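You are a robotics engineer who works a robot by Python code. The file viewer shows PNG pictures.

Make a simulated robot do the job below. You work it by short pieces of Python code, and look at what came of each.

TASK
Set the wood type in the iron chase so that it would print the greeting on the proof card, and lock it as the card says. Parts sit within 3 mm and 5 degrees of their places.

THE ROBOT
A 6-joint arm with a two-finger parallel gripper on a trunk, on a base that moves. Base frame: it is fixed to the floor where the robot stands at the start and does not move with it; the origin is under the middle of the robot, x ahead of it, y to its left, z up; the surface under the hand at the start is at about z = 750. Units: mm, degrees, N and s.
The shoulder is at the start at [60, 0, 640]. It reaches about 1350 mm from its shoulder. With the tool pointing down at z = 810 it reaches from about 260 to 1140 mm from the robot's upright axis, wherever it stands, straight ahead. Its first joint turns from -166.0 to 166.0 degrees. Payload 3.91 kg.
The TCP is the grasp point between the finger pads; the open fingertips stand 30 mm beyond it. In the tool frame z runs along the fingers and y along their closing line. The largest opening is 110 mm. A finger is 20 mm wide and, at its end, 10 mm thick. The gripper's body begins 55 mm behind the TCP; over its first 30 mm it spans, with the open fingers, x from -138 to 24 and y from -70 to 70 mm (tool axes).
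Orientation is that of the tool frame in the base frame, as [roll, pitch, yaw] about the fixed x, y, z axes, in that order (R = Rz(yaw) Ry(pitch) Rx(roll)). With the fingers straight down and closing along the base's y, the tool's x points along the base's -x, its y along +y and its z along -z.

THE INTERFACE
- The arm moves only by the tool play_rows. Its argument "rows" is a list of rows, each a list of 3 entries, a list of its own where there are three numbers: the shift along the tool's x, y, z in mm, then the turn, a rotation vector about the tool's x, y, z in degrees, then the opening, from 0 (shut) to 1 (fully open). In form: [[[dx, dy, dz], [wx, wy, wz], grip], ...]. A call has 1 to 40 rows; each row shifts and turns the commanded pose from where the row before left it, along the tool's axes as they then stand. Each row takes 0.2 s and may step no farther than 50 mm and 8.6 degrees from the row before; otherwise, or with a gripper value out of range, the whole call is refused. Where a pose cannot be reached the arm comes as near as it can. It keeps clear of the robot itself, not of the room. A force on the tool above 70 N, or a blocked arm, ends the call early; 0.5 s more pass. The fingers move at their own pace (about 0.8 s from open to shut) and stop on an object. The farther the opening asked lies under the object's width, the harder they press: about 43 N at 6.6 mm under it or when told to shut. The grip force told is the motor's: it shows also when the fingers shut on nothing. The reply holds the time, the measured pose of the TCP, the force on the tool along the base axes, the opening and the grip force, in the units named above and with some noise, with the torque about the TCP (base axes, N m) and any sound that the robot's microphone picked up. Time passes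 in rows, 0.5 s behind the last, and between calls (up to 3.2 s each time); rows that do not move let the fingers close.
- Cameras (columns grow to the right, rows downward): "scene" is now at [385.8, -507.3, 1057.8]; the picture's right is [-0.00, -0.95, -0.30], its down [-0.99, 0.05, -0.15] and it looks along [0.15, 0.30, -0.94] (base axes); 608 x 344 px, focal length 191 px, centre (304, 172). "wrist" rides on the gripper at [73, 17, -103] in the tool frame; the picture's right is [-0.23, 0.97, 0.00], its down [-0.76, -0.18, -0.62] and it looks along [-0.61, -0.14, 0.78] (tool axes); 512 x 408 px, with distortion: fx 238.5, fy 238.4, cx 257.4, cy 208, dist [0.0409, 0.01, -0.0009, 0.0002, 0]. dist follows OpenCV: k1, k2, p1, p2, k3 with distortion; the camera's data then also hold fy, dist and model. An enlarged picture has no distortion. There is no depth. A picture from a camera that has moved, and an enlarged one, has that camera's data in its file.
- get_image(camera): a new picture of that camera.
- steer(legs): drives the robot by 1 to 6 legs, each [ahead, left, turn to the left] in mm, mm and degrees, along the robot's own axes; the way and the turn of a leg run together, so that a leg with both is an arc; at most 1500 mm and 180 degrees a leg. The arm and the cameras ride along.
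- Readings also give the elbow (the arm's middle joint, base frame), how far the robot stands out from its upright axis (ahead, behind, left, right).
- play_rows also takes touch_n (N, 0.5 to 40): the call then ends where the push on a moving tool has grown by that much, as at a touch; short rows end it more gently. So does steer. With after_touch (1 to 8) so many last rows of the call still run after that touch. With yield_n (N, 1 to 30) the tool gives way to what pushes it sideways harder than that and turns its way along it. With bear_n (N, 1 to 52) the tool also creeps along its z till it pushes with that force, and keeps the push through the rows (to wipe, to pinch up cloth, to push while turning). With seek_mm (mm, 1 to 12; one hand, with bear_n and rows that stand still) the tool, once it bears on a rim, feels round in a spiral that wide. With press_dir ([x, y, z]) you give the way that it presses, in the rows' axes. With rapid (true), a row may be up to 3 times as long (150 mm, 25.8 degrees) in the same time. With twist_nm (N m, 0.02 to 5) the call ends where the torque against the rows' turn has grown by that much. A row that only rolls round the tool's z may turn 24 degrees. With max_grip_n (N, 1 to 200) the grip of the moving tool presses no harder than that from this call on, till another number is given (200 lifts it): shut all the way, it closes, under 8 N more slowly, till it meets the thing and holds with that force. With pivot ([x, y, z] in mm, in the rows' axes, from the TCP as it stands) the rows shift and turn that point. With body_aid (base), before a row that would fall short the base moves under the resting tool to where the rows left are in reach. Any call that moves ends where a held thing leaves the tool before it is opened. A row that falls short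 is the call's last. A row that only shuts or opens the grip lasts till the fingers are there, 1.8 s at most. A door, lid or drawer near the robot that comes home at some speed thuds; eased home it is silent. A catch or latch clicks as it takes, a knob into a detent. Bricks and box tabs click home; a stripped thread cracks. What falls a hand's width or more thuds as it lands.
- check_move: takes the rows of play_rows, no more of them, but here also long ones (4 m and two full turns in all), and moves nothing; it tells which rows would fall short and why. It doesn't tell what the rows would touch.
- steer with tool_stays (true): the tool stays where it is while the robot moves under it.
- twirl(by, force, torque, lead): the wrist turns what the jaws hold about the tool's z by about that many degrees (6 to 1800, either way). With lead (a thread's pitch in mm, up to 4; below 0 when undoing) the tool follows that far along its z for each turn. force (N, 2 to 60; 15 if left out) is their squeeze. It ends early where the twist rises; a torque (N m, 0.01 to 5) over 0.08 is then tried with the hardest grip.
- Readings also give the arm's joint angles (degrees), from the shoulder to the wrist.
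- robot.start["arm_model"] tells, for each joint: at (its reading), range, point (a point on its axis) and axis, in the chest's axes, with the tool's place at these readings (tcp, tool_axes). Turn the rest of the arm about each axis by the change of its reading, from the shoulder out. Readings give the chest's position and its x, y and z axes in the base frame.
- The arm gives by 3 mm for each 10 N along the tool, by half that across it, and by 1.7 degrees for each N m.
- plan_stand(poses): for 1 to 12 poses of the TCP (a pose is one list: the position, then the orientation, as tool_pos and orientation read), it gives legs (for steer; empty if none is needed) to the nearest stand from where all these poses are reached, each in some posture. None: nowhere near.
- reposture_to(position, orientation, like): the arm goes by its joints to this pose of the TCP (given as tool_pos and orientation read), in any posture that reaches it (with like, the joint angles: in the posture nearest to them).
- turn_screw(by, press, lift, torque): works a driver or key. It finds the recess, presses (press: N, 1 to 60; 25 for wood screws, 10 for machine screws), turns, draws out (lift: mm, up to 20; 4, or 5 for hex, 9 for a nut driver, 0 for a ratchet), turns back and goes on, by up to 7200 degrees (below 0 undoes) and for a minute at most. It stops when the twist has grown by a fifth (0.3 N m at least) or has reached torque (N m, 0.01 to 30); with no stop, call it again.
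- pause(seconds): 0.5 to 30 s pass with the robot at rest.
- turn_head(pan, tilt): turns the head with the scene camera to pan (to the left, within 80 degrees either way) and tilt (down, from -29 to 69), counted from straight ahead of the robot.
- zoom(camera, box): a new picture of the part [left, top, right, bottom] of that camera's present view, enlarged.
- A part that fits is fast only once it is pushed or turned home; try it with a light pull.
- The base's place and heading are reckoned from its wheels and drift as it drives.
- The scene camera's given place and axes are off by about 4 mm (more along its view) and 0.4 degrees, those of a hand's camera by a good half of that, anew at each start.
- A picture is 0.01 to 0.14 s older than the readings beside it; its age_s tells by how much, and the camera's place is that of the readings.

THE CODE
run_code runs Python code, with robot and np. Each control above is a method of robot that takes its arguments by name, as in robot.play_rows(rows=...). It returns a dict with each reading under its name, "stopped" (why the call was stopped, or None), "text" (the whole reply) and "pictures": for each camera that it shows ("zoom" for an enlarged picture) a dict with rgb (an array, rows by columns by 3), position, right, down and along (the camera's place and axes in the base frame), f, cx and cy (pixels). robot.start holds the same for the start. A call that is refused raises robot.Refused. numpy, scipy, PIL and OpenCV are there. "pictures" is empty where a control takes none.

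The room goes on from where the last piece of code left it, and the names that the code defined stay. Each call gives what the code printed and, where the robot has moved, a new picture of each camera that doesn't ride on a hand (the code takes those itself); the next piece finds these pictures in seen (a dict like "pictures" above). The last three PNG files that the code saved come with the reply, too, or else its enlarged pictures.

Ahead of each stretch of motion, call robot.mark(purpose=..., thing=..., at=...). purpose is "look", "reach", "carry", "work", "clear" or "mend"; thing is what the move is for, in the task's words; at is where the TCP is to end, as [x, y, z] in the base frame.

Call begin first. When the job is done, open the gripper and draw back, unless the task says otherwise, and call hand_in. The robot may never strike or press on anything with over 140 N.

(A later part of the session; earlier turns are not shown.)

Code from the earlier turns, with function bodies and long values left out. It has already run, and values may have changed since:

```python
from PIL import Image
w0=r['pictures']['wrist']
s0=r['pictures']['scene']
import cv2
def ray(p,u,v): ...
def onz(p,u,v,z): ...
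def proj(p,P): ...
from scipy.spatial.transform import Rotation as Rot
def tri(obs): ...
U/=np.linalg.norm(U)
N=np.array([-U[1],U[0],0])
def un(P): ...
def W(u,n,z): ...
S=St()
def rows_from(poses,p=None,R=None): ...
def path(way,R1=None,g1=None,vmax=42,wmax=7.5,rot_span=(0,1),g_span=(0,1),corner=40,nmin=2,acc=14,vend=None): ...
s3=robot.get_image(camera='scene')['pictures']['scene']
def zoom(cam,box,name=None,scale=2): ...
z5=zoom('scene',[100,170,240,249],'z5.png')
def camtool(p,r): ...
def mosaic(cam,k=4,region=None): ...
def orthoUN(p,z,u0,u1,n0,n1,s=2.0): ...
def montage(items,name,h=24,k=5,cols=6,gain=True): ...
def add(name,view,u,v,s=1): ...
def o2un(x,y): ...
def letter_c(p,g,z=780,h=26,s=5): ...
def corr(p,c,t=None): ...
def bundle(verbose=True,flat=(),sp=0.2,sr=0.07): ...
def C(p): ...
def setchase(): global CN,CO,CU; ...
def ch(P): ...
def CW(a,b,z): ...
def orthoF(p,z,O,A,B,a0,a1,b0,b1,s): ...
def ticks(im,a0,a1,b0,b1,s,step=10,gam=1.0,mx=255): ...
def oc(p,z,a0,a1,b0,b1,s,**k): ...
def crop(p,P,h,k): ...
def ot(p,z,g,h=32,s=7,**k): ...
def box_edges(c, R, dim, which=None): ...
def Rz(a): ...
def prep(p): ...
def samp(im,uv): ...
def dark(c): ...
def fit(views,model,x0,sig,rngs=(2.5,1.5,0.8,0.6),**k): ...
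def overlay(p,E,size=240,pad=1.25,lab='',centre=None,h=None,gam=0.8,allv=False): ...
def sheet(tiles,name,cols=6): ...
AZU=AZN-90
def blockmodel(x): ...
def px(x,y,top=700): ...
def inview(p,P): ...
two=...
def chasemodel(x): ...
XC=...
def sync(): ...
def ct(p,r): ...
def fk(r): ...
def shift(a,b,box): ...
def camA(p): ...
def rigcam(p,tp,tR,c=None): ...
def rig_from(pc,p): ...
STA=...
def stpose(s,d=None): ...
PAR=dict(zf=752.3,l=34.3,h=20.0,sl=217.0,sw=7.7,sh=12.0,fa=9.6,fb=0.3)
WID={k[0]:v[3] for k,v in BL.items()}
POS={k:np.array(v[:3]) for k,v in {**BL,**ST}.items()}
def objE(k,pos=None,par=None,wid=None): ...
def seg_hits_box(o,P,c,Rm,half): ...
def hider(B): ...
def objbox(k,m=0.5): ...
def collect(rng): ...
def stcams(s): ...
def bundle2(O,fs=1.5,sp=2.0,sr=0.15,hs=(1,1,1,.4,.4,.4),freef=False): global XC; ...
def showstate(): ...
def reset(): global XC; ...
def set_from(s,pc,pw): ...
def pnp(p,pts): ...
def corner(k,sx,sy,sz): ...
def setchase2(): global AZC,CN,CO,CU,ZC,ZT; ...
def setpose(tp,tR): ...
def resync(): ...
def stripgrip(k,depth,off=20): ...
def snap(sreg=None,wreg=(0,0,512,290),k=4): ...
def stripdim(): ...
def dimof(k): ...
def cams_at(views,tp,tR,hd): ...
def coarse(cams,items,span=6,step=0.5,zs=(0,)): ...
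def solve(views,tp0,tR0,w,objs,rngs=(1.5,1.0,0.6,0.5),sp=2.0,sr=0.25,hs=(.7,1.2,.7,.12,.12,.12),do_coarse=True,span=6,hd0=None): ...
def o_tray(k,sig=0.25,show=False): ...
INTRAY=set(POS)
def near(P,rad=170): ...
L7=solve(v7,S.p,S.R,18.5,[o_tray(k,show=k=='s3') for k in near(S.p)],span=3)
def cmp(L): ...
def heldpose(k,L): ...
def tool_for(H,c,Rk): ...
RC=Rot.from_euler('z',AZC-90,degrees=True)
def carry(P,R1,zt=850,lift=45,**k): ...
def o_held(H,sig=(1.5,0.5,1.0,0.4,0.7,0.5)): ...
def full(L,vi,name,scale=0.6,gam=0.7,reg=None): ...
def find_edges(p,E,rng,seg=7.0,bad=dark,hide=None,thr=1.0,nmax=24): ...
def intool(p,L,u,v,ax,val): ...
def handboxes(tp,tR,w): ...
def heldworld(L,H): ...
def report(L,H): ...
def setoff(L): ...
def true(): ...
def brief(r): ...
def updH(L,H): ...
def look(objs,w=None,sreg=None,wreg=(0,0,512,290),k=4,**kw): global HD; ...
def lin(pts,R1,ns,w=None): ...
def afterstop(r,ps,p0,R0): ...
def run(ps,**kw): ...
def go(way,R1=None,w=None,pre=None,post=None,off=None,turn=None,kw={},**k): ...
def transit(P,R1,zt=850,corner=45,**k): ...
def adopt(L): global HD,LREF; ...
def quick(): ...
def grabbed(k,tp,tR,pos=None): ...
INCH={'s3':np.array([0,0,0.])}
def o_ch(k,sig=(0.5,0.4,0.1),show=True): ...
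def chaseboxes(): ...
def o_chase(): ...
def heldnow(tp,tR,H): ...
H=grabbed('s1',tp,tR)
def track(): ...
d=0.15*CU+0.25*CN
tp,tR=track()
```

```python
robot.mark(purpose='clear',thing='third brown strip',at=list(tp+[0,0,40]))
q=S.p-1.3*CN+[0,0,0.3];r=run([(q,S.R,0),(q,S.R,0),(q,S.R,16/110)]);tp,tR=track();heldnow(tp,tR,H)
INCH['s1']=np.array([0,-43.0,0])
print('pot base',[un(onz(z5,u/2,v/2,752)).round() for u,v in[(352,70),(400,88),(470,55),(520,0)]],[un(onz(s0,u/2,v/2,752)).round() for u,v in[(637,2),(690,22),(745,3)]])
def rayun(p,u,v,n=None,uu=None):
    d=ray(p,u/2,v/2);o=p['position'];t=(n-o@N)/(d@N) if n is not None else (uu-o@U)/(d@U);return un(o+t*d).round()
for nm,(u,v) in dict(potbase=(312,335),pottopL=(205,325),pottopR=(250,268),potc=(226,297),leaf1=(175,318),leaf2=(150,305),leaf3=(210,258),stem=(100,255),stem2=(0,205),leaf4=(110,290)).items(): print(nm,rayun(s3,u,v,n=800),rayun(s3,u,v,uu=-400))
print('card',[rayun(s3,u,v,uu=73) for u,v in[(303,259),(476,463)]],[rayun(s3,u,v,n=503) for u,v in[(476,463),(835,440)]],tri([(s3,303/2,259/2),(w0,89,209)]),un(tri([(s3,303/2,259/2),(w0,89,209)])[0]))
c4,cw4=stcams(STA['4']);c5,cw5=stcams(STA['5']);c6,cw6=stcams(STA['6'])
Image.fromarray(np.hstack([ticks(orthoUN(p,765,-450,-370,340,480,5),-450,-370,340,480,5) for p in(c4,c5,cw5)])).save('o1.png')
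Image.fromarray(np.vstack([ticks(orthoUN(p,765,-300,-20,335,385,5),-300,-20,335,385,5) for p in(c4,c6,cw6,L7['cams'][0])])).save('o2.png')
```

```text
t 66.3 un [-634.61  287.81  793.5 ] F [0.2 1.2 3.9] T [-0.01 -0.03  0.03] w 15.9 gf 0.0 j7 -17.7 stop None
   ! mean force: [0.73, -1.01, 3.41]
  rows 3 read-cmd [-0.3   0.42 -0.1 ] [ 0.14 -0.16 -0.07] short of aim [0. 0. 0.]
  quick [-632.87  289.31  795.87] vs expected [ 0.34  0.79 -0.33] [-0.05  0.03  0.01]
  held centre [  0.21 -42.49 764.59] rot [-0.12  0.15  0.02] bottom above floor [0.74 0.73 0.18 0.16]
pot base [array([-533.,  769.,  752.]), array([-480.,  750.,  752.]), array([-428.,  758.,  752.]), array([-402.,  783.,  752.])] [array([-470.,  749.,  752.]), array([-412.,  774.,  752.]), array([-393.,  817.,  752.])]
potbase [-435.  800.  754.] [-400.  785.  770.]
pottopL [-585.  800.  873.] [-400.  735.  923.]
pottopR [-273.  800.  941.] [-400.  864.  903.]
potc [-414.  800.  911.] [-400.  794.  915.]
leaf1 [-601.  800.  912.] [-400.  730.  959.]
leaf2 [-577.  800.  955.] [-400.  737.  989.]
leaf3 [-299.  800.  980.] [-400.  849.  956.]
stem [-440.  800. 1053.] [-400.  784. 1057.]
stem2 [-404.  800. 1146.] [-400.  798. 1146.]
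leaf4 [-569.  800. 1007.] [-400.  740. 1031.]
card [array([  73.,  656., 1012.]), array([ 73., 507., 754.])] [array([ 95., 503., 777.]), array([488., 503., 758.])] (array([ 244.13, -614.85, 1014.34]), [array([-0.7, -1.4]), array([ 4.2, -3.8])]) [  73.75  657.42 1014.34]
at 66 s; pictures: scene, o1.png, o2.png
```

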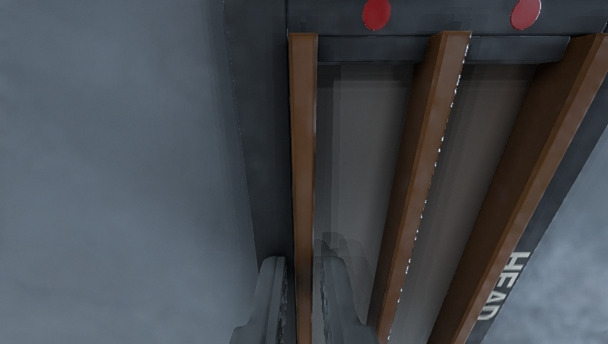

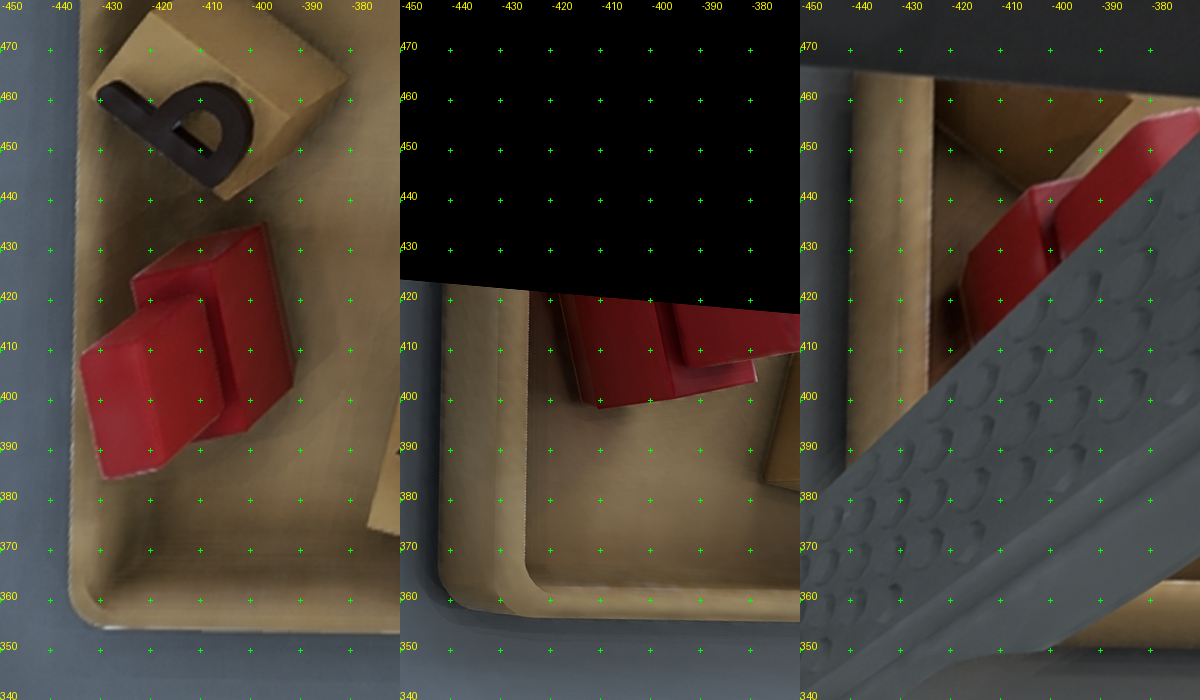

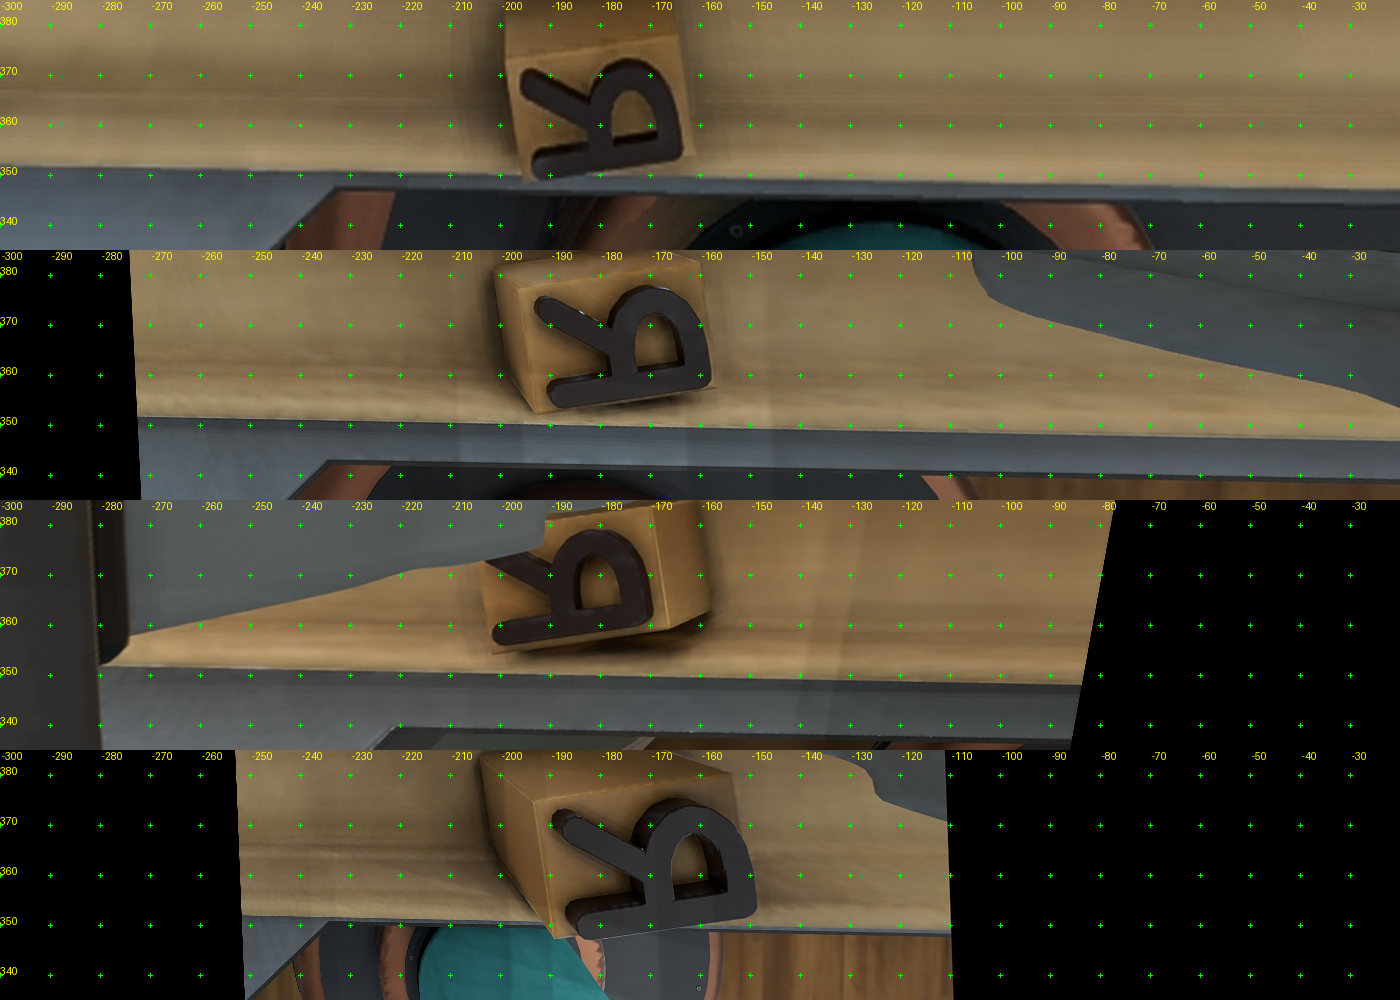

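```python
WID.update(D=24.7,I=13.2,T=21.0,B=22.3,R=23.5)
def pieceboxes(c,Rm,k):
    d=dimof(k)
    if k[0]=='s': return [(c,Rm,d/2-0.25)]
    return [(c,Rm,d/2-0.25),(c+Rm@[0,0,d[2]/2+1.4],Rm,np.array([d[0]/2-1.0,d[1]/2-2.0,1.4]))]
def o_gen(k,name,pose,x0,sig,**e):
    d=dimof(k)
    return dict(name=name,f=lambda x,tp,tR:box_edges(*pose(x,tp,tR),d),x0=np.array(x0,float),sig=np.array(sig,float),bad=None,selfhide=True,box=lambda x,tp,tR:pieceboxes(*pose(x,tp,tR),k),seg=7 if k[0]=='s' else 4.5,**e)
def o_tray(k,sig=0.25,show=False):
    d=dimof(k);o=o_gen(k,k,lambda x,tp,tR:(W(x[0],x[1],PAR['zf']+d[2]/2),Rz(AZU+x[2])),POS[k],[sig,sig,sig*3],show=show);o['bad']=dark;o['selfhide']=False;return o
def o_ch(k,sig=None,show=True):
    d=dimof(k);sig=sig or ((0.2,0.35,0.08) if k[0]=='s' else (1.0,0.4,0.8))
    return o_gen(k,k,lambda x,tp,tR:(CW(x[0],x[1],ZC+d[2]/2),Rz(AZC-90+x[2])),INCH[k],sig,show=show)
def o_held(H,sig=(1.0,0.2,0.5,0.4,1.0,0.4)):
    R0=H['R']
    return o_gen(H['k'],'held',lambda x,tp,tR:(tp+tR.apply(x[:3]),(tR*Rot.from_rotvec(x[3:],degrees=True)*R0).as_matrix()),np.r_[H['p'],0,0,0],sig,held=True)
def Re(s,a): return Rot.from_euler(s,a,degrees=True)
SPIN={'bL':0,'bR':180,'aT':-90,'aB':90}
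def gripose(k,mode,depth,lean=0,offx=(0,0),flip=0):
    """tool pose for piece k in the tray; offx = shift of the fingers in the piece's x,y"""
    x=POS[k];Rk=Re('z',AZU+x[2]+flip);tR=Rk*Re('z',SPIN[mode])*Re('x',180)*Re('y',lean)
    tip=W(x[0],x[1],PAR['zf']+PAR['h']-depth)+Rk.apply([offx[0],offx[1],0])
    return tip-tR.apply([0,0,30]),tR
def headaz(tR): d=tR.apply([-1,0,0]);return np.degrees(np.arctan2(d[1],d[0]))
def j7of(P,tR): return (np.degrees(np.arctan2(P[1],P[0]-60))-headaz(tR)+180)%360-180
def turnsign(P,tR):
    """sense of the world turn that keeps the last joint inside its range"""
    a0=np.degrees(np.arctan2(S.p[1],S.p[0]-60));a1=np.degrees(np.arctan2(P[1],P[0]-60))
    d=(a1-j7of(P,tR))-(a0-S.last['joint angles'][-1]);return d
def path2(way,R1,yaw,g1,rot_span=(0.1,0.9),**k):
    """like path(), with the turn split into a yaw of the given size and a small tilt"""
    Y=Re('z',yaw);rest=(Y*S.R).inv()*R1;R0=S.R
    ps=path(way,(np.array([0,0,yaw if abs(yaw)>20 else np.sign(yaw+1e-6)*20]),),g1,rot_span=rot_span,**k);out=[];prev=R0;acc=0;tot=yaw if abs(yaw)>20 else np.sign(yaw+1e-6)*20
    for q,Q,g in ps:
        acc+=(Q*prev.inv()).as_rotvec(degrees=True)[2];prev=Q;f=acc/tot
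        out.append((q,Re('z',yaw*f)*R0*Rot.from_rotvec(rest.as_rotvec()*f),g))
    return out
def transit2(P,R1,off,w=None,zt=855,via=None,up=None,down=None,corner=45,rot_span=(0.1,0.88),g_span=(0.15,0.8),check=False,**k):
    a=S.p.copy();Pc=P-off[0];Rc=off[1].inv()*R1;yaw=turnsign(P,R1)
    ytrue=(headaz(Rc)-headaz(S.R));yaw=ytrue+360*np.round((yaw-ytrue)/360)
    way=[np.r_[a[:2],zt]+(0 if up is None else up)]+([] if via is None else list(via))+[np.r_[Pc[:2],zt]+(0 if down is None else down),Pc]
    ps=path2(way,Rc,yaw,None if w is None else w/110,rot_span=rot_span,g_span=g_span,corner=corner,**k)
    txt=robot.check_move(rows=rows_from(ps[1::2]+ps[-1:]) if len(ps)>40 else rows_from(ps))['text'];print('  yaw %.0f j7-> %.0f rows %d'%(yaw,j7of(P,R1),len(ps)),txt)
    if check or 'every row' not in txt: return ps
    r=run(ps);S.off=off;return r
OFFT=(W(-2.7,-2.5,0.7),Rot.identity());OFFC=(W(1.0,0,2.3),Re('z',0.15))
PLAN={'B':dict(mode='bL',depth=6),'I':dict(mode='bL',depth=6,offx=(-4.5,0)),'R':dict(mode='bL',depth=6),'T':dict(mode='bR',depth=6,offx=(-1.5,0)),'H2':dict(mode='bL',depth=6,flip=180),'D':dict(mode='bL',depth=6,lean=12),'A2':dict(mode='bL',depth=6),'Y1':dict(mode='bL',depth=6)}
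def opening(k): return (PAR['l'] if PLAN[k]['mode'][0]=='b' else WID[k[0]])+PLAN[k].get('gap',7.5)
def reach(k,name,**kw):
    global LP
    P,R1=gripose(k,**{a:b for a,b in PLAN[k].items() if a!='gap'})
    robot.mark(purpose='reach',thing=name,at=list(P))
    r=transit2(P+[0,0,PLAN[k]['depth']+13],R1,OFFT,w=opening(k),**kw)
    if isinstance(r,list): return r
    LP=look([o_tray(j,sig=0.6 if j==k else 0.3,show=j==k) for j in near(S.p,150)]);two(LP,'o1.png',POS3(k))
def POS3(k): return W(POS[k][0],POS[k][1],766)
def two(L,name,P,hmm=55,size=720,gam=0.65):
    ims=[]
    for vi,p in enumerate(L['cams']):
        u,v=proj(p,P)[0];h=hmm*p['f']/((P-p['position'])@p['along']);k=size/2/h
        M=np.array([[k,0,(h-u)*k],[0,k,(h-v)*k]],float);t=cv2.warpAffine(p['rgb'],M,(size,size),flags=cv2.INTER_CUBIC)
        t=np.ascontiguousarray(((t/255.)**gam*255).astype(np.uint8));HB=handboxes(L['tp'],L['tR'],L['w'])
        for kk,E in L['E'].items():
            for a,b,n1,n2,_ in E:
                vv=p['position']-(a+b)/2
                if max(vv@n1,vv@n2)<0: continue
                s=np.linspace(0,1,max(2,int(np.linalg.norm(b-a)/1.2)));Pp=a+s[:,None]*(b-a);Pp=Pp[(Pp-p['position'])@p['along']>10]
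                if len(Pp)==0: continue
                Pp=Pp[~hider(HB)(p,Pp)]
                if len(Pp)==0: continue
                for x,y in np.round((proj(p,Pp)-[u,v]+h)*k).astype(int):
                    if 0<=x<size-1 and 0<=y<size: t[y,x:x+2]=(255,0,255) if kk=='held' else (0,255,0)
        ims.append(t)
    Image.fromarray(np.hstack(ims)).save(name)
for k in PLAN: P,R1=gripose(k,**PLAN[k]);print(k,un(P),'j7',round(j7of(P,R1)))
reach('B','type B')
```

```text
B [-131.    600.84  798.08] j7 -9
I [-394.43  559.85  798.08] j7 -71
R [-180.62  370.35  798.08] j7 12
T [-46.19 677.28 798.08] j7 -29
H2 [-322.47  467.53  798.08] j7 59
D [-392.39  670.19  797.43] j7 147
A2 [-81.3  601.13 798.08] j7 84
Y1 [-283.44  685.94  798.08] j7 -5
  yaw -67 j7-> -9 rows 19 every row is in reach
t 71.4 un [-131.52  603.03  817.1 ] F [ 0.1 -0.6  0.1] T [-0.02  0.01 -0.01] w 40.9 gf 0.0 j7 -8.7 stop None
  rows 19 read-cmd [-3.22 -0.31  0.72] [-0.   -0.14  0.05] short of aim [0. 0. 0.]
  coarse [-2.25  0.75 -2.  ] 5.1
  tool [-133.28  601.66  814.71] shift [-2.29  0.83 -2.38] [ 0.03 -0.17 -0.18] sd [0.13 0.13 0.08 0.05 0.05 0.06] 
  head [-0.23 -0.04 -0.01 -0.02  0.06  0.02]
   P1 s:23/0.83
   E s:24/0.92 w:24/0.75
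   T s:41/0.98 w:21/1.00
   A1 s:39/0.79 w:38/1.00
   B s:24/1.00 w:46/1.00 x [-131.1   600.91  -73.42] d [-0.11  0.07  0.19] sd [0.12 0.12 0.19]
   A2 s:15/1.00 w:33/1.00
   S1 s:47/1.00 w:34/0.97
   Y2 s:23/0.87 w:22/1.00
   F s:9/1.00 w:4/1.00
  vis-cmd [-4.99 -1.67 -1.68] [ 0.03 -0.17 -0.18] vis-read [-1.76 -1.36 -2.39] [ 0.04 -0.03 -0.23] cams [array([-1.38,  3.31,  0.41]), array([ 0.25, -0.59, -6.18])]
at 71 s; pictures: scene, o1.png
```

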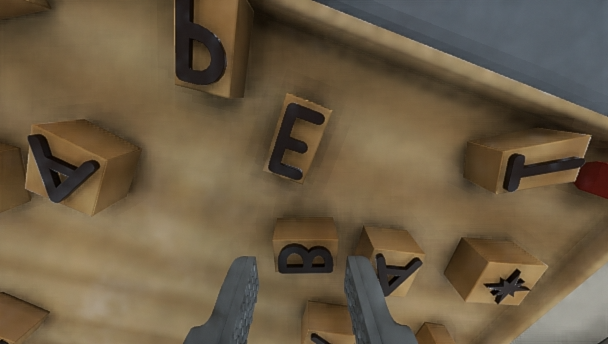

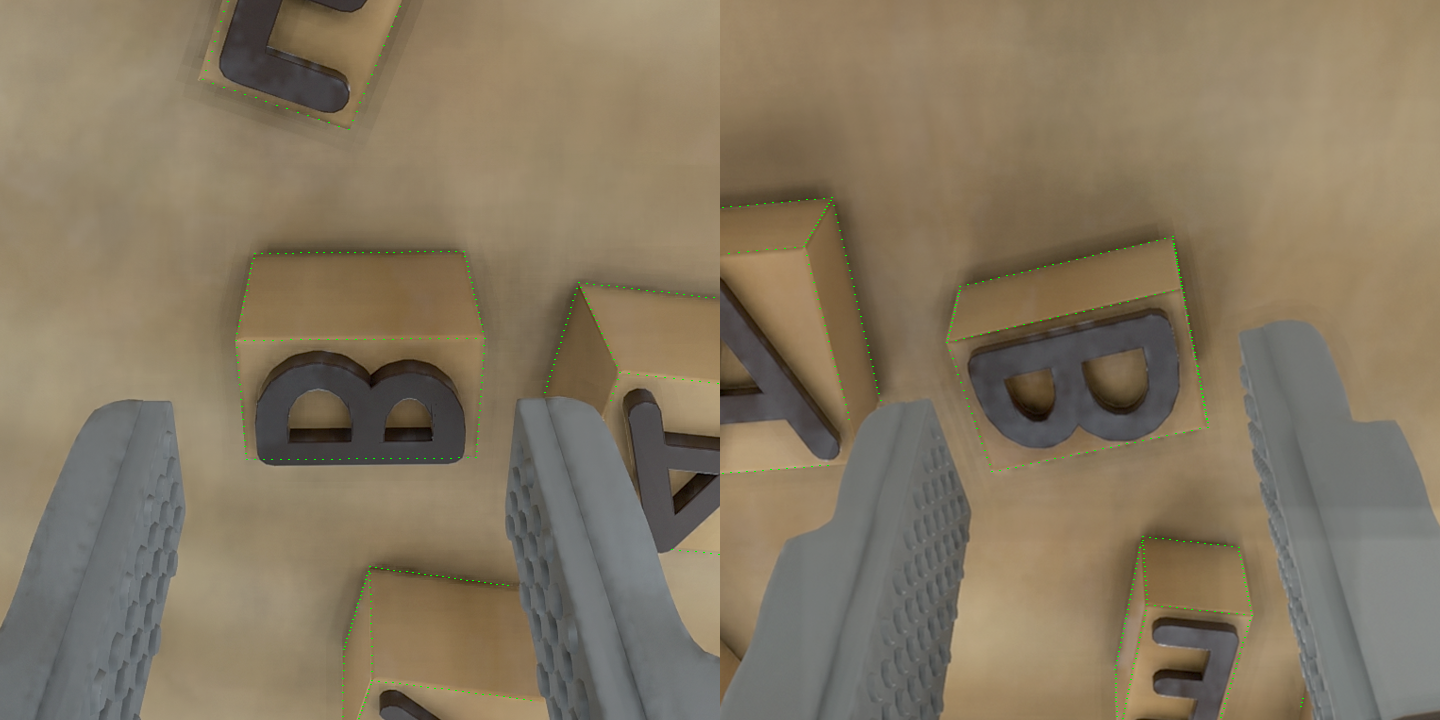

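```python
def rect(c,Rm,hx,hy): return np.array([(c+Rm@[sx*hx,sy*hy,0])[:2] for sx,sy in((-1,-1),(1,-1),(1,1),(-1,1))])
def polydist(A,B):
    best=-1e9
    for P_,Q_ in((A,B),(B,A)):
        for i in range(4):
            e=P_[(i+1)%4]-P_[i];n=np.array([e[1],-e[0]])/np.linalg.norm(e);n*=np.sign(n@(P_[i]-P_.mean(0)))
            best=max(best,((Q_-P_[i])@n).min())
    return best
WEDGES={'w1':np.array([-404.5,417.5,14.]),'w2':np.array([10,690,105.])}
def clearance(k,P,tR,w):
    tip=P+tR.apply([0,0,30]);Rm=Rz(headaz(tR));out={}
    for j in list(INTRAY)+list(WEDGES):
        if j==k: continue
        x=WEDGES[j] if j in WEDGES else POS[j];d=[18,33.5] if j in WEDGES else dimof(j);B=rect(W(x[0],x[1],0),Rz(AZU+x[2]),d[0]/2,d[1]/2)
        m=min(polydist(rect(tip+Rm@[0,s*(w/2+5.4),0],Rm,10,5.4),B) for s in(-1,1))
        if m<12: out[j]=round(m,1)
    return out
def grip(k,bias=(0,0,0)):
    global H
    adopt(LP)
    for j,x in LP['X'].items(): POS[j]=x if j==k else 0.5*(POS[j]+x)
    pl={a:b for a,b in PLAN[k].items() if a!='gap'};P,R1=gripose(k,**pl);print('  clearance',clearance(k,P,R1,S.last['grip_width']))
    P=P+W(*bias);t0=true()[0]
    r=run(lin([np.r_[P[:2],t0[2]-3],P+[0,0,4],P],R1,[1,2,2]));tp,tR=track()
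    dz=tp[2]-P[2];print('  depth',pl['depth']-dz)
    if abs(dz)>1.3: q=S.p-[0,0,dz*0.8];r=run([(q,S.R,S.g),(q,S.R,0)])
    else: r=run([(S.p,S.R,0)])
    tp,tR=track()
    x=POS[k];Rk=Re('z',AZU+x[2]+pl.get('flip',0));c=W(x[0],x[1],PAR['zf']+PAR['h']/2);hp=tR.inv().apply(c-tp)
    hR=(Re('z',SPIN[pl['mode']])*Re('x',180)*Re('y',pl.get('lean',0))).inv();print('  in hand',hp,(tR.inv()*Rk*hR.inv()).as_rotvec(degrees=True))
    H=dict(k=k,p=np.array([hp[0],0,hp[2]]),R=hR);INTRAY.discard(k)
ZS=ZC+PAR['sh']
def wallb(line):  # inner face of the outer strip
    return INCH['s2'][1]-4 if line==1 else INCH['s1'][1]+4
def edgepose(line,a,beta,z,tilt):
    """piece with its outer bottom edge beta inside the outer strip's face, at height z, leaning outward by tilt"""
    s=1 if line==1 else -1;Rk=RC*Re('x',-s*tilt);E=CW(a,wallb(line)-s*beta,z)
    return tool_for(H,E-Rk.apply([0,s*PAR['l']/2,-PAR['h']/2]),Rk)
AR=XC[7]/2-XC[9]   # face of the right teeth
LINE={1:[],2:[]}
def endof(line): return AR if not LINE[line] else INCH[LINE[line][-1]][0]-WID[LINE[line][-1][0]]/2
def chobjs(): return [o_chase()]+[o_ch(j,show=j[0]!='s' and any(l and l[-1]==j for l in LINE.values()) or j[0]=='s') for j in INCH]
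def bring(line,name,gap=5,tilt=9,**kw):
    global LC
    k=H['k'];a=endof(line)-WID[k[0]]/2
    robot.mark(purpose='carry',thing=name,at=list(edgepose(line,a,0.5,ZC,0)[0]))
    P,R1=edgepose(line,a-gap,3,ZC+27,tilt)
    r=transit2(P,R1,OFFC,**kw)
    if isinstance(r,list): return r
    LC=look(chobjs()+[o_held(H)]);report(LC,H);two(LC,'o1.png',CW(a,21.4*(1 if line==1 else -1),775),hmm=60)
print(AR,wallb(1),wallb(2))
grip('B',bias=(-0.5,0,0));bring(2,'type B')
```

```text
101.88801809320466 39.24363111649146 -39.0
  clearance {'A2': np.float64(2.8)}
t 72.8 un [-128.67  600.94  799.1 ] F [-0.3 -0.5  0.6] T [ 0.03  0.02 -0.02] w 40.9 gf 0.0 j7 -9.5 stop None
  rows 5 read-cmd [-2.05 -1.64 -0.66] [ 0.32 -0.17  0.08] short of aim [0. 0. 0.]
  quick [-129.49  600.23  798.51] vs expected [ 2.12 -0.68  0.43] [ 0.1  -0.12  0.14]
  depth 5.5691341163042125
t 73.8 un [-128.93  601.31  798.9 ] F [1.2 1.5 0.4] T [-0.01 -0.02  0.02] w 33.5 gf 16.2 j7 -9.5 stop None
   ! mean force: [0.01, 0.08, 0.06]
  rows 1 read-cmd [-2.31 -1.28 -0.86] [0.39 0.04 0.08] short of aim [0. 0. 0.]
  quick [-129.75  600.61  798.29] vs expected [-0.26  0.37 -0.22] [0.15 0.15 0.  ]
  in hand [-0.8   1.12 34.21] [ 0.15 -0.2   0.15]
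  yaw 67 j7-> -23 rows 17 every row is in reach
t 78.4 un [-534.89  294.61  828.5 ] F [ 0.1 -0.4 -0.3] T [-0.    0.04  0.01] w 33.0 gf 20.5 j7 -14.9 stop None
  rows 17 read-cmd [-1.24 -0.45 -0.5 ] [ 0.19  0.07 -0.24] short of aim [0. 0. 0.]
  coarse [ 0.75  0.   -2.  ] 3.5
  tool [-532.69  296.02  829.61] shift [-0.03  0.96 -1.7 ] [ 0.18  0.1  -0.3 ] sd [0.12 0.14 0.18 0.11 0.1  0.05] 
  head [ 0.05  0.9  -0.3  -0.03 -0.01  0.09]
   chase s:54/1.00 w:44/1.00
   s3 s:37/0.95 w:16/1.00 x [-0.32  0.06 -0.09] d [-0.   -0.07 -0.03] sd [0.2  0.07 0.05]
   s2 s:37/0.95 w:11/0.91 x [-0.01 43.09  0.01] d [-0.29 -0.15  0.03] sd [0.13 0.07 0.05]
   s1 s:39/0.97 w:7/1.00 x [ -0.04 -42.28  -0.01] d [-0.04  0.72 -0.01] sd [0.19 0.05 0.04]
   held s:24/1.00 w:24/1.00 x [-0.51  0.01 32.97  0.42 -0.14  0.05] d [ 0.29  0.01 -1.24  0.42 -0.14  0.05] sd [0.08 0.05 0.15 0.24 0.2  0.19]
  vis-cmd [0.97 0.96 0.6 ] [ 0.18  0.1  -0.15] vis-read [2.2  1.41 1.11] [-0.    0.03  0.09] cams [array([-3.53,  1.36,  3.29]), array([ 0.93,  3.46, -0.86])]
  centre [ 85.93 -20.14 797.02] rot [ 9.21  0.09 -0.34] bottom corners [[74.67, -35.25, 784.45], [74.88, -1.69, 789.89], [96.97, -35.38, 784.4], [97.18, -1.82, 789.85]]
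at 78 s; pictures: scene, o1.png
```

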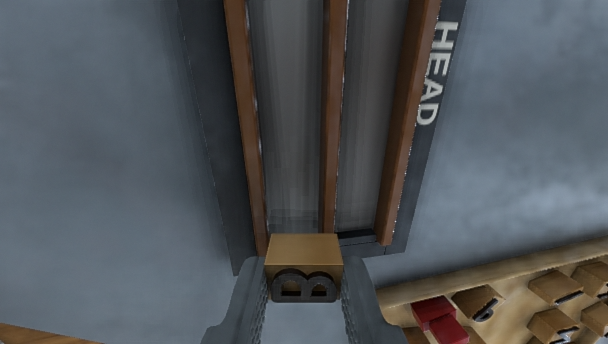

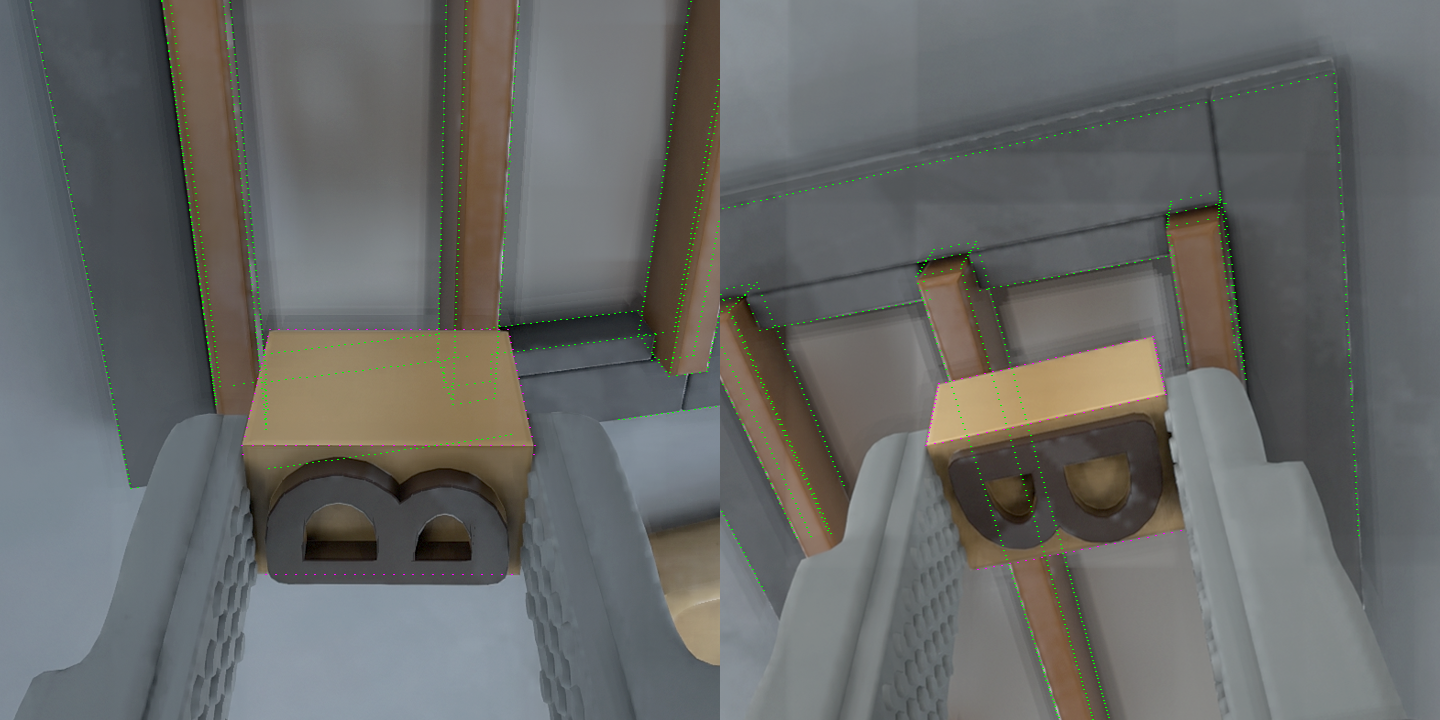

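```python
def wallb(line): return (XC[8]/2-8)*(1 if line==1 else -1)
def poses_to_rows(keys):
    """keys: (true position, true orientation, rows)"""
    ps=[];a,A=S.p.copy(),S.R
    for P,R1,n in keys:
        b=P-S.off[0];B=S.off[1].inv()*R1;rv=(B*A.inv()).as_rotvec()
        for i in range(1,n+1): ps.append((a+(b-a)*i/n,Rot.from_rotvec(rv*i/n)*A,S.g))
        a,A=b,B
    return ps
def takeover(L):
    adopt(L);updH(L,H)
    for j in INCH: INCH[j]=L['X'][j].copy()
def insert(line,a0,a1,touch=14):
    """a0: place along the line at entry; a1: commanded at the end"""
    m=lambda f:a0+(a1-a0)*f
    K=[(m(0),3.3,ZS+4,9,2),(m(0),3.0,ZS-2.5,9,2),(m(0),-1.3,ZS-3.0,9,2),(m(0.05),-1.3,ZS-4.2,3,2),(m(0.2),-0.2,ZS-8.5,0,2),(m(0.6),0.5,ZC+0.6,0,1),(m(1),0.5,ZC-0.2,0,max(2,int(abs(a1-a0)*0.4/4.5)+1))]
    r=run(poses_to_rows([(*edgepose(line,*k[:4]),k[4]) for k in K]),touch_n=touch)
    tp,tR=quick();c,Rk=heldnow(tp,tR,H);return tp,tR,c
takeover(LC);a=endof(2)-WID['B']/2;print(a)
tp,tR,c=insert(2,a-5,a+0.8,touch=12)
L=look(chobjs()+[o_held(H,(.7,.3,.7,1,1,.5))],span=2.25);report(L,H);two(L,'o1.png',CW(a,-21.4,770),hmm=50)
```

```text
90.73801809320466
t 81.2 un [-530.82  298.22  800.7 ] F [-3.2  0.6  3.2] T [0.05 0.1  0.01] w 33.0 gf 21.3 j7 -23.4 stop None
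  rows 13 read-cmd [-3.1  -0.04  0.56] [-0.19 -0.09 -0.19] short of aim [0. 0. 0.]
  quick [-528.9   298.79  801.23] vs expected [-2.15 -0.42  0.48] [-0.25 -0.26  0.06]
  held centre [ 89.36 -22.08 768.26] rot [0.33 0.15 0.06] bottom above floor [0.22 0.41 0.16 0.35]
  coarse [-2.25 -0.    1.  ] 3.8
  tool [-529.    298.94  801.58] shift [-2.25 -0.28  0.84] [-0.13 -0.16 -0.07] sd [0.08 0.12 0.15 0.12 0.1  0.06] 
  head [ 0.22  1.11 -0.2  -0.    0.06  0.02]
   chase s:36/1.00 w:37/1.00
   s3 s:29/1.00 w:8/1.00 x [-0.17  0.   -0.09] d [ 0.15 -0.05  0.  ] sd [0.17 0.1  0.06]
   s2 s:34/1.00 w:14/1.00 x [-0.24 43.17 -0.02] d [-0.23  0.08 -0.03] sd [0.14 0.08 0.05]
   s1 s:26/1.00 w:4/1.00 x [ -0.02 -42.9   -0.03] d [ 0.02 -0.62 -0.02] sd [0.14 0.08 0.05]
   held s:22/1.00 w:12/1.00 x [-0.28  0.06 32.91  0.09  0.56 -0.03] d [ 0.23  0.05 -0.06  0.09  0.56 -0.03] sd [0.11 0.07 0.15 0.32 0.3  0.24]
  vis-cmd [-1.28  0.69  1.44] [ 0.05 -0.05 -0.22] vis-read [1.82 0.72 0.88] [ 0.25  0.04 -0.03] cams [array([-3.46,  2.03,  3.28]), array([ 0.66,  3.59, -0.71])]
  centre [ 89.5  -22.08 768.67] rot [ 0.27 -0.47 -0.04] bottom corners [[78.42, -39.03, 758.49], [78.45, -5.02, 758.66], [100.72, -39.04, 758.68], [100.74, -5.04, 758.84]]
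at 81 s; pictures: scene, o1.png
```

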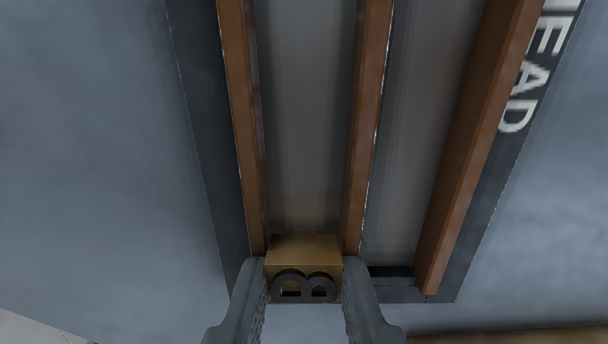

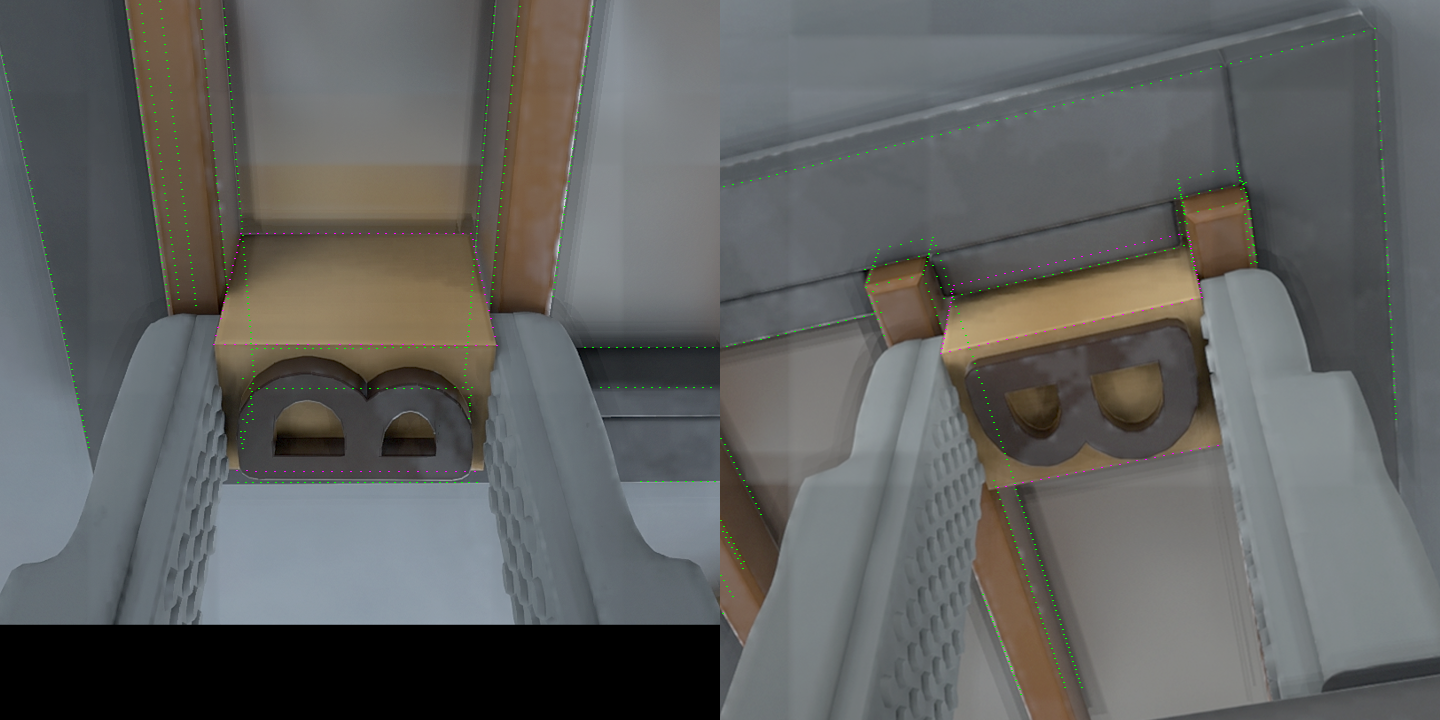

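```python
def release(line,name,c,w=None,shift=None):
    k=H['k'];INCH[k]=np.array([*ch(c)[:2],0.]);LINE[line].append(k)
    robot.mark(purpose='clear',thing=name,at=list(true()[0]+[0,0,45]))
    w=w or opening(k)
    return run([(S.p,S.R,w/110)])
c,_=heldworld(L,H);release(2,'type B',c)
reach('I','type I')
```

```text
t 82.2 un [-531.13  298.04  800.8 ] F [-0.4  0.5  0.3] T [ 0.04  0.   -0.01] w 41.1 gf 0.0 j7 -23.3 stop None
   ! mean force: [-0.31, -0.12, 0.98]
  rows 1 read-cmd [-3.42 -0.21  0.66] [-0.14  0.04 -0.19] short of aim [0. 0. 0.]
  yaw 20 j7-> -71 rows 12 every row is in reach
t 85.9 un [-394.02  560.83  816.1 ] F [0.6 0.3 0.6] T [-0.01  0.    0.01] w 41.1 gf 0.0 j7 -71.5 stop None
  rows 12 read-cmd [-2.29 -1.51 -0.28] [0.07 0.07 0.01] short of aim [0. 0. 0.]
  coarse [-1.5  -0.75 -2.  ] 4.9
  tool [-396.09  559.7   814.86] shift [-1.66 -0.15 -2.22] [0.04 0.19 0.05] sd [0.15 0.16 0.12 0.06 0.07 0.08] 
  head [-0.9   1.09 -0.12  0.07  0.02  0.04]
   D s:22/1.00 w:31/0.97
   H1 s:20/1.00 w:40/0.95
   N s:20/1.00 w:25/1.00
   I s:28/0.82 w:31/0.94 x [-390.45  560.99   13.43] d [-0.39  0.05 -0.61] sd [0.14 0.15 0.29]
   P2 s:36/1.00 w:24/1.00
   H2 s:35/1.00 w:20/1.00
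  vis-cmd [-4.36 -2.65 -1.52] [0.04 0.19 0.05] vis-read [-2.07 -1.14 -1.24] [-0.04  0.12  0.04] cams [array([-7.23, -2.87,  0.49]), array([-3.53, -0.9 , -4.46])]
at 86 s; pictures: scene, o1.png
```

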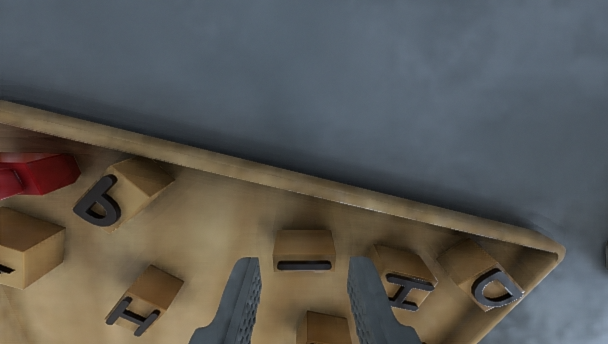

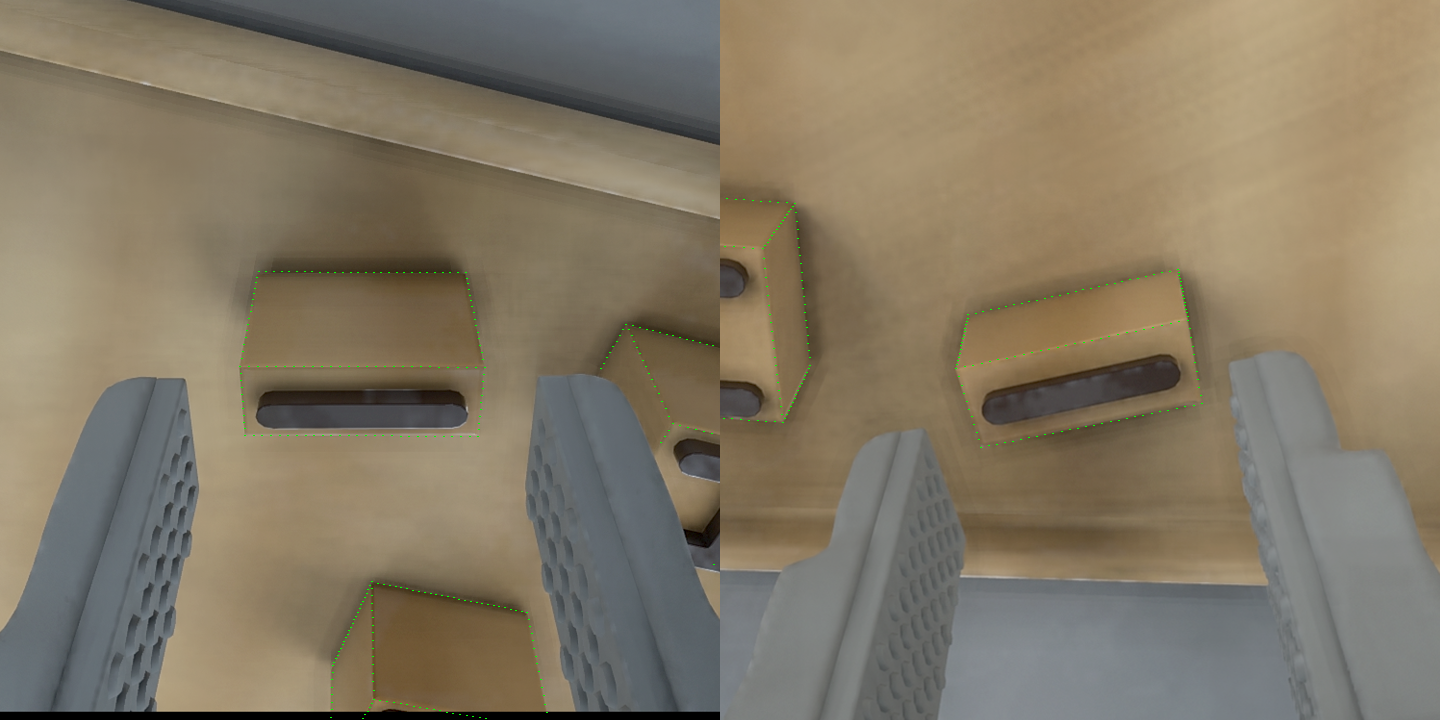

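```python
OFFT=(W(-3.3,-2.3,-0.3),Rot.identity())
def insert(line,a0,a1,touch=16):
    m=lambda f:a0+(a1-a0)*f
    K=[(m(0),3.3,ZS+4,9,2),(m(0),3.0,ZS-2.5,9,2),(m(0),-1.3,ZS-3.0,9,2),(m(0.03),-1.3,ZS-4.2,3,2),(m(0.12),0.0,ZS-8.5,0,2),(m(1),0.5,ZC+1.3,0,max(2,int(abs(a1-a0)*0.88/4.5)+1)),(a1-0.3,0.5,ZC-0.1,0,1)]
    r=run(poses_to_rows([(*edgepose(line,*k[:4]),k[4]) for k in K]),touch_n=touch)
    tp,tR=quick();c,Rk=heldnow(tp,tR,H);return tp,tR,c
def ideal(line,k): return AR-sum(WID[j[0]] for j in LINE[line])-WID[k[0]]/2
grip('I');bring(2,'type I')
```

```text
clearance {}
t 87.3 un [-392.86  560.45  800.  ] F [-0.7 -0.3  0.3] T [ 0.01  0.03 -0.03] w 41.1 gf 0.1 j7 -71.1 stop None
  rows 5 read-cmd [-2.4  -2.15  0.4 ] [0.19 0.46 0.26] short of aim [0. 0. 0.]
  quick [-394.39  559.8   798.57] vs expected [ 0.43 -0.15  0.49] [0.1  0.25 0.16]
  depth 5.511712664326637
t 88.4 un [-392.3   561.28  799.5 ] F [-0.   1.3  0.3] T [ 0.02 -0.02  0.  ] w 32.9 gf 16.8 j7 -71.5 stop None
   ! mean force: [-0.05, -0.09, 0.03]
  rows 1 read-cmd [-1.84 -1.31 -0.1 ] [ 0.3  -0.11  0.26] short of aim [0. 0. 0.]
  quick [-393.67  560.14  797.94] vs expected [ 0.72  0.34 -0.63] [ 0.21 -0.37 -0.02]
  in hand [ 3.51 -0.17 33.84] [0.15 0.3  0.13]
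  yaw -20 j7-> -22 rows 12 every row is in reach
t 92.0 un [-555.27  295.5   828.4 ] F [0.4 0.6 0.2] T [-0.01  0.    0.02] w 32.9 gf 16.4 j7 -14.5 stop None
  rows 12 read-cmd [ 1.56 -1.96 -0.24] [0.19 0.07 0.06] short of aim [0. 0. 0.]
  coarse [ 1.5  0.  -1. ] 3.5
  tool [-554.42  298.34  830.26] shift [ 1.41  0.89 -0.68] [ 0.5   0.34 -0.12] sd [0.11 0.15 0.17 0.11 0.09 0.04] 
  head [-0.48  0.77 -0.58  0.02 -0.08  0.01]
   chase s:45/0.87 w:49/0.86
   s3 s:37/0.86 w:16/1.00 x [-0.38  0.67 -0.26] d [-0.06  0.61 -0.17] sd [0.1  0.08 0.05]
   s2 s:44/0.93 w:16/0.94 x [-0.26 43.31 -0.01] d [-0.25  0.22 -0.01] sd [0.16 0.07 0.04]
   s1 s:40/1.00 w:13/0.85 x [ -0.22 -42.51  -0.02] d [-0.18 -0.23 -0.01] sd [0.13 0.06 0.04]
   B s:11/0.91 w:25/1.00 x [ 89.38 -21.49   0.19] d [-0.12  0.59  0.19] sd [0.06 0.09 0.21]
   held s:18/1.00 w:24/1.00 x [ 4.11  0.07 33.09 -0.17 -0.29 -0.28] d [ 0.6   0.07 -0.76 -0.17 -0.29 -0.28] sd [0.08 0.06 0.15 0.24 0.2  0.2 ]
  vis-cmd [2.41 0.89 1.62] [0.5  0.34 0.03] vis-read [0.85 2.84 1.86] [ 0.32  0.26 -0.03] cams [array([-4.43,  2.52,  3.44]), array([ 1.27,  4.64, -0.78])]
  centre [ 68.75 -20.4  797.53] rot [8.24 0.13 0.19] bottom corners [[62.17, -35.82, 785.2], [62.07, -2.16, 790.08], [75.37, -35.77, 785.18], [75.27, -2.12, 790.05]]
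at 92 s; pictures: scene, o1.png
```

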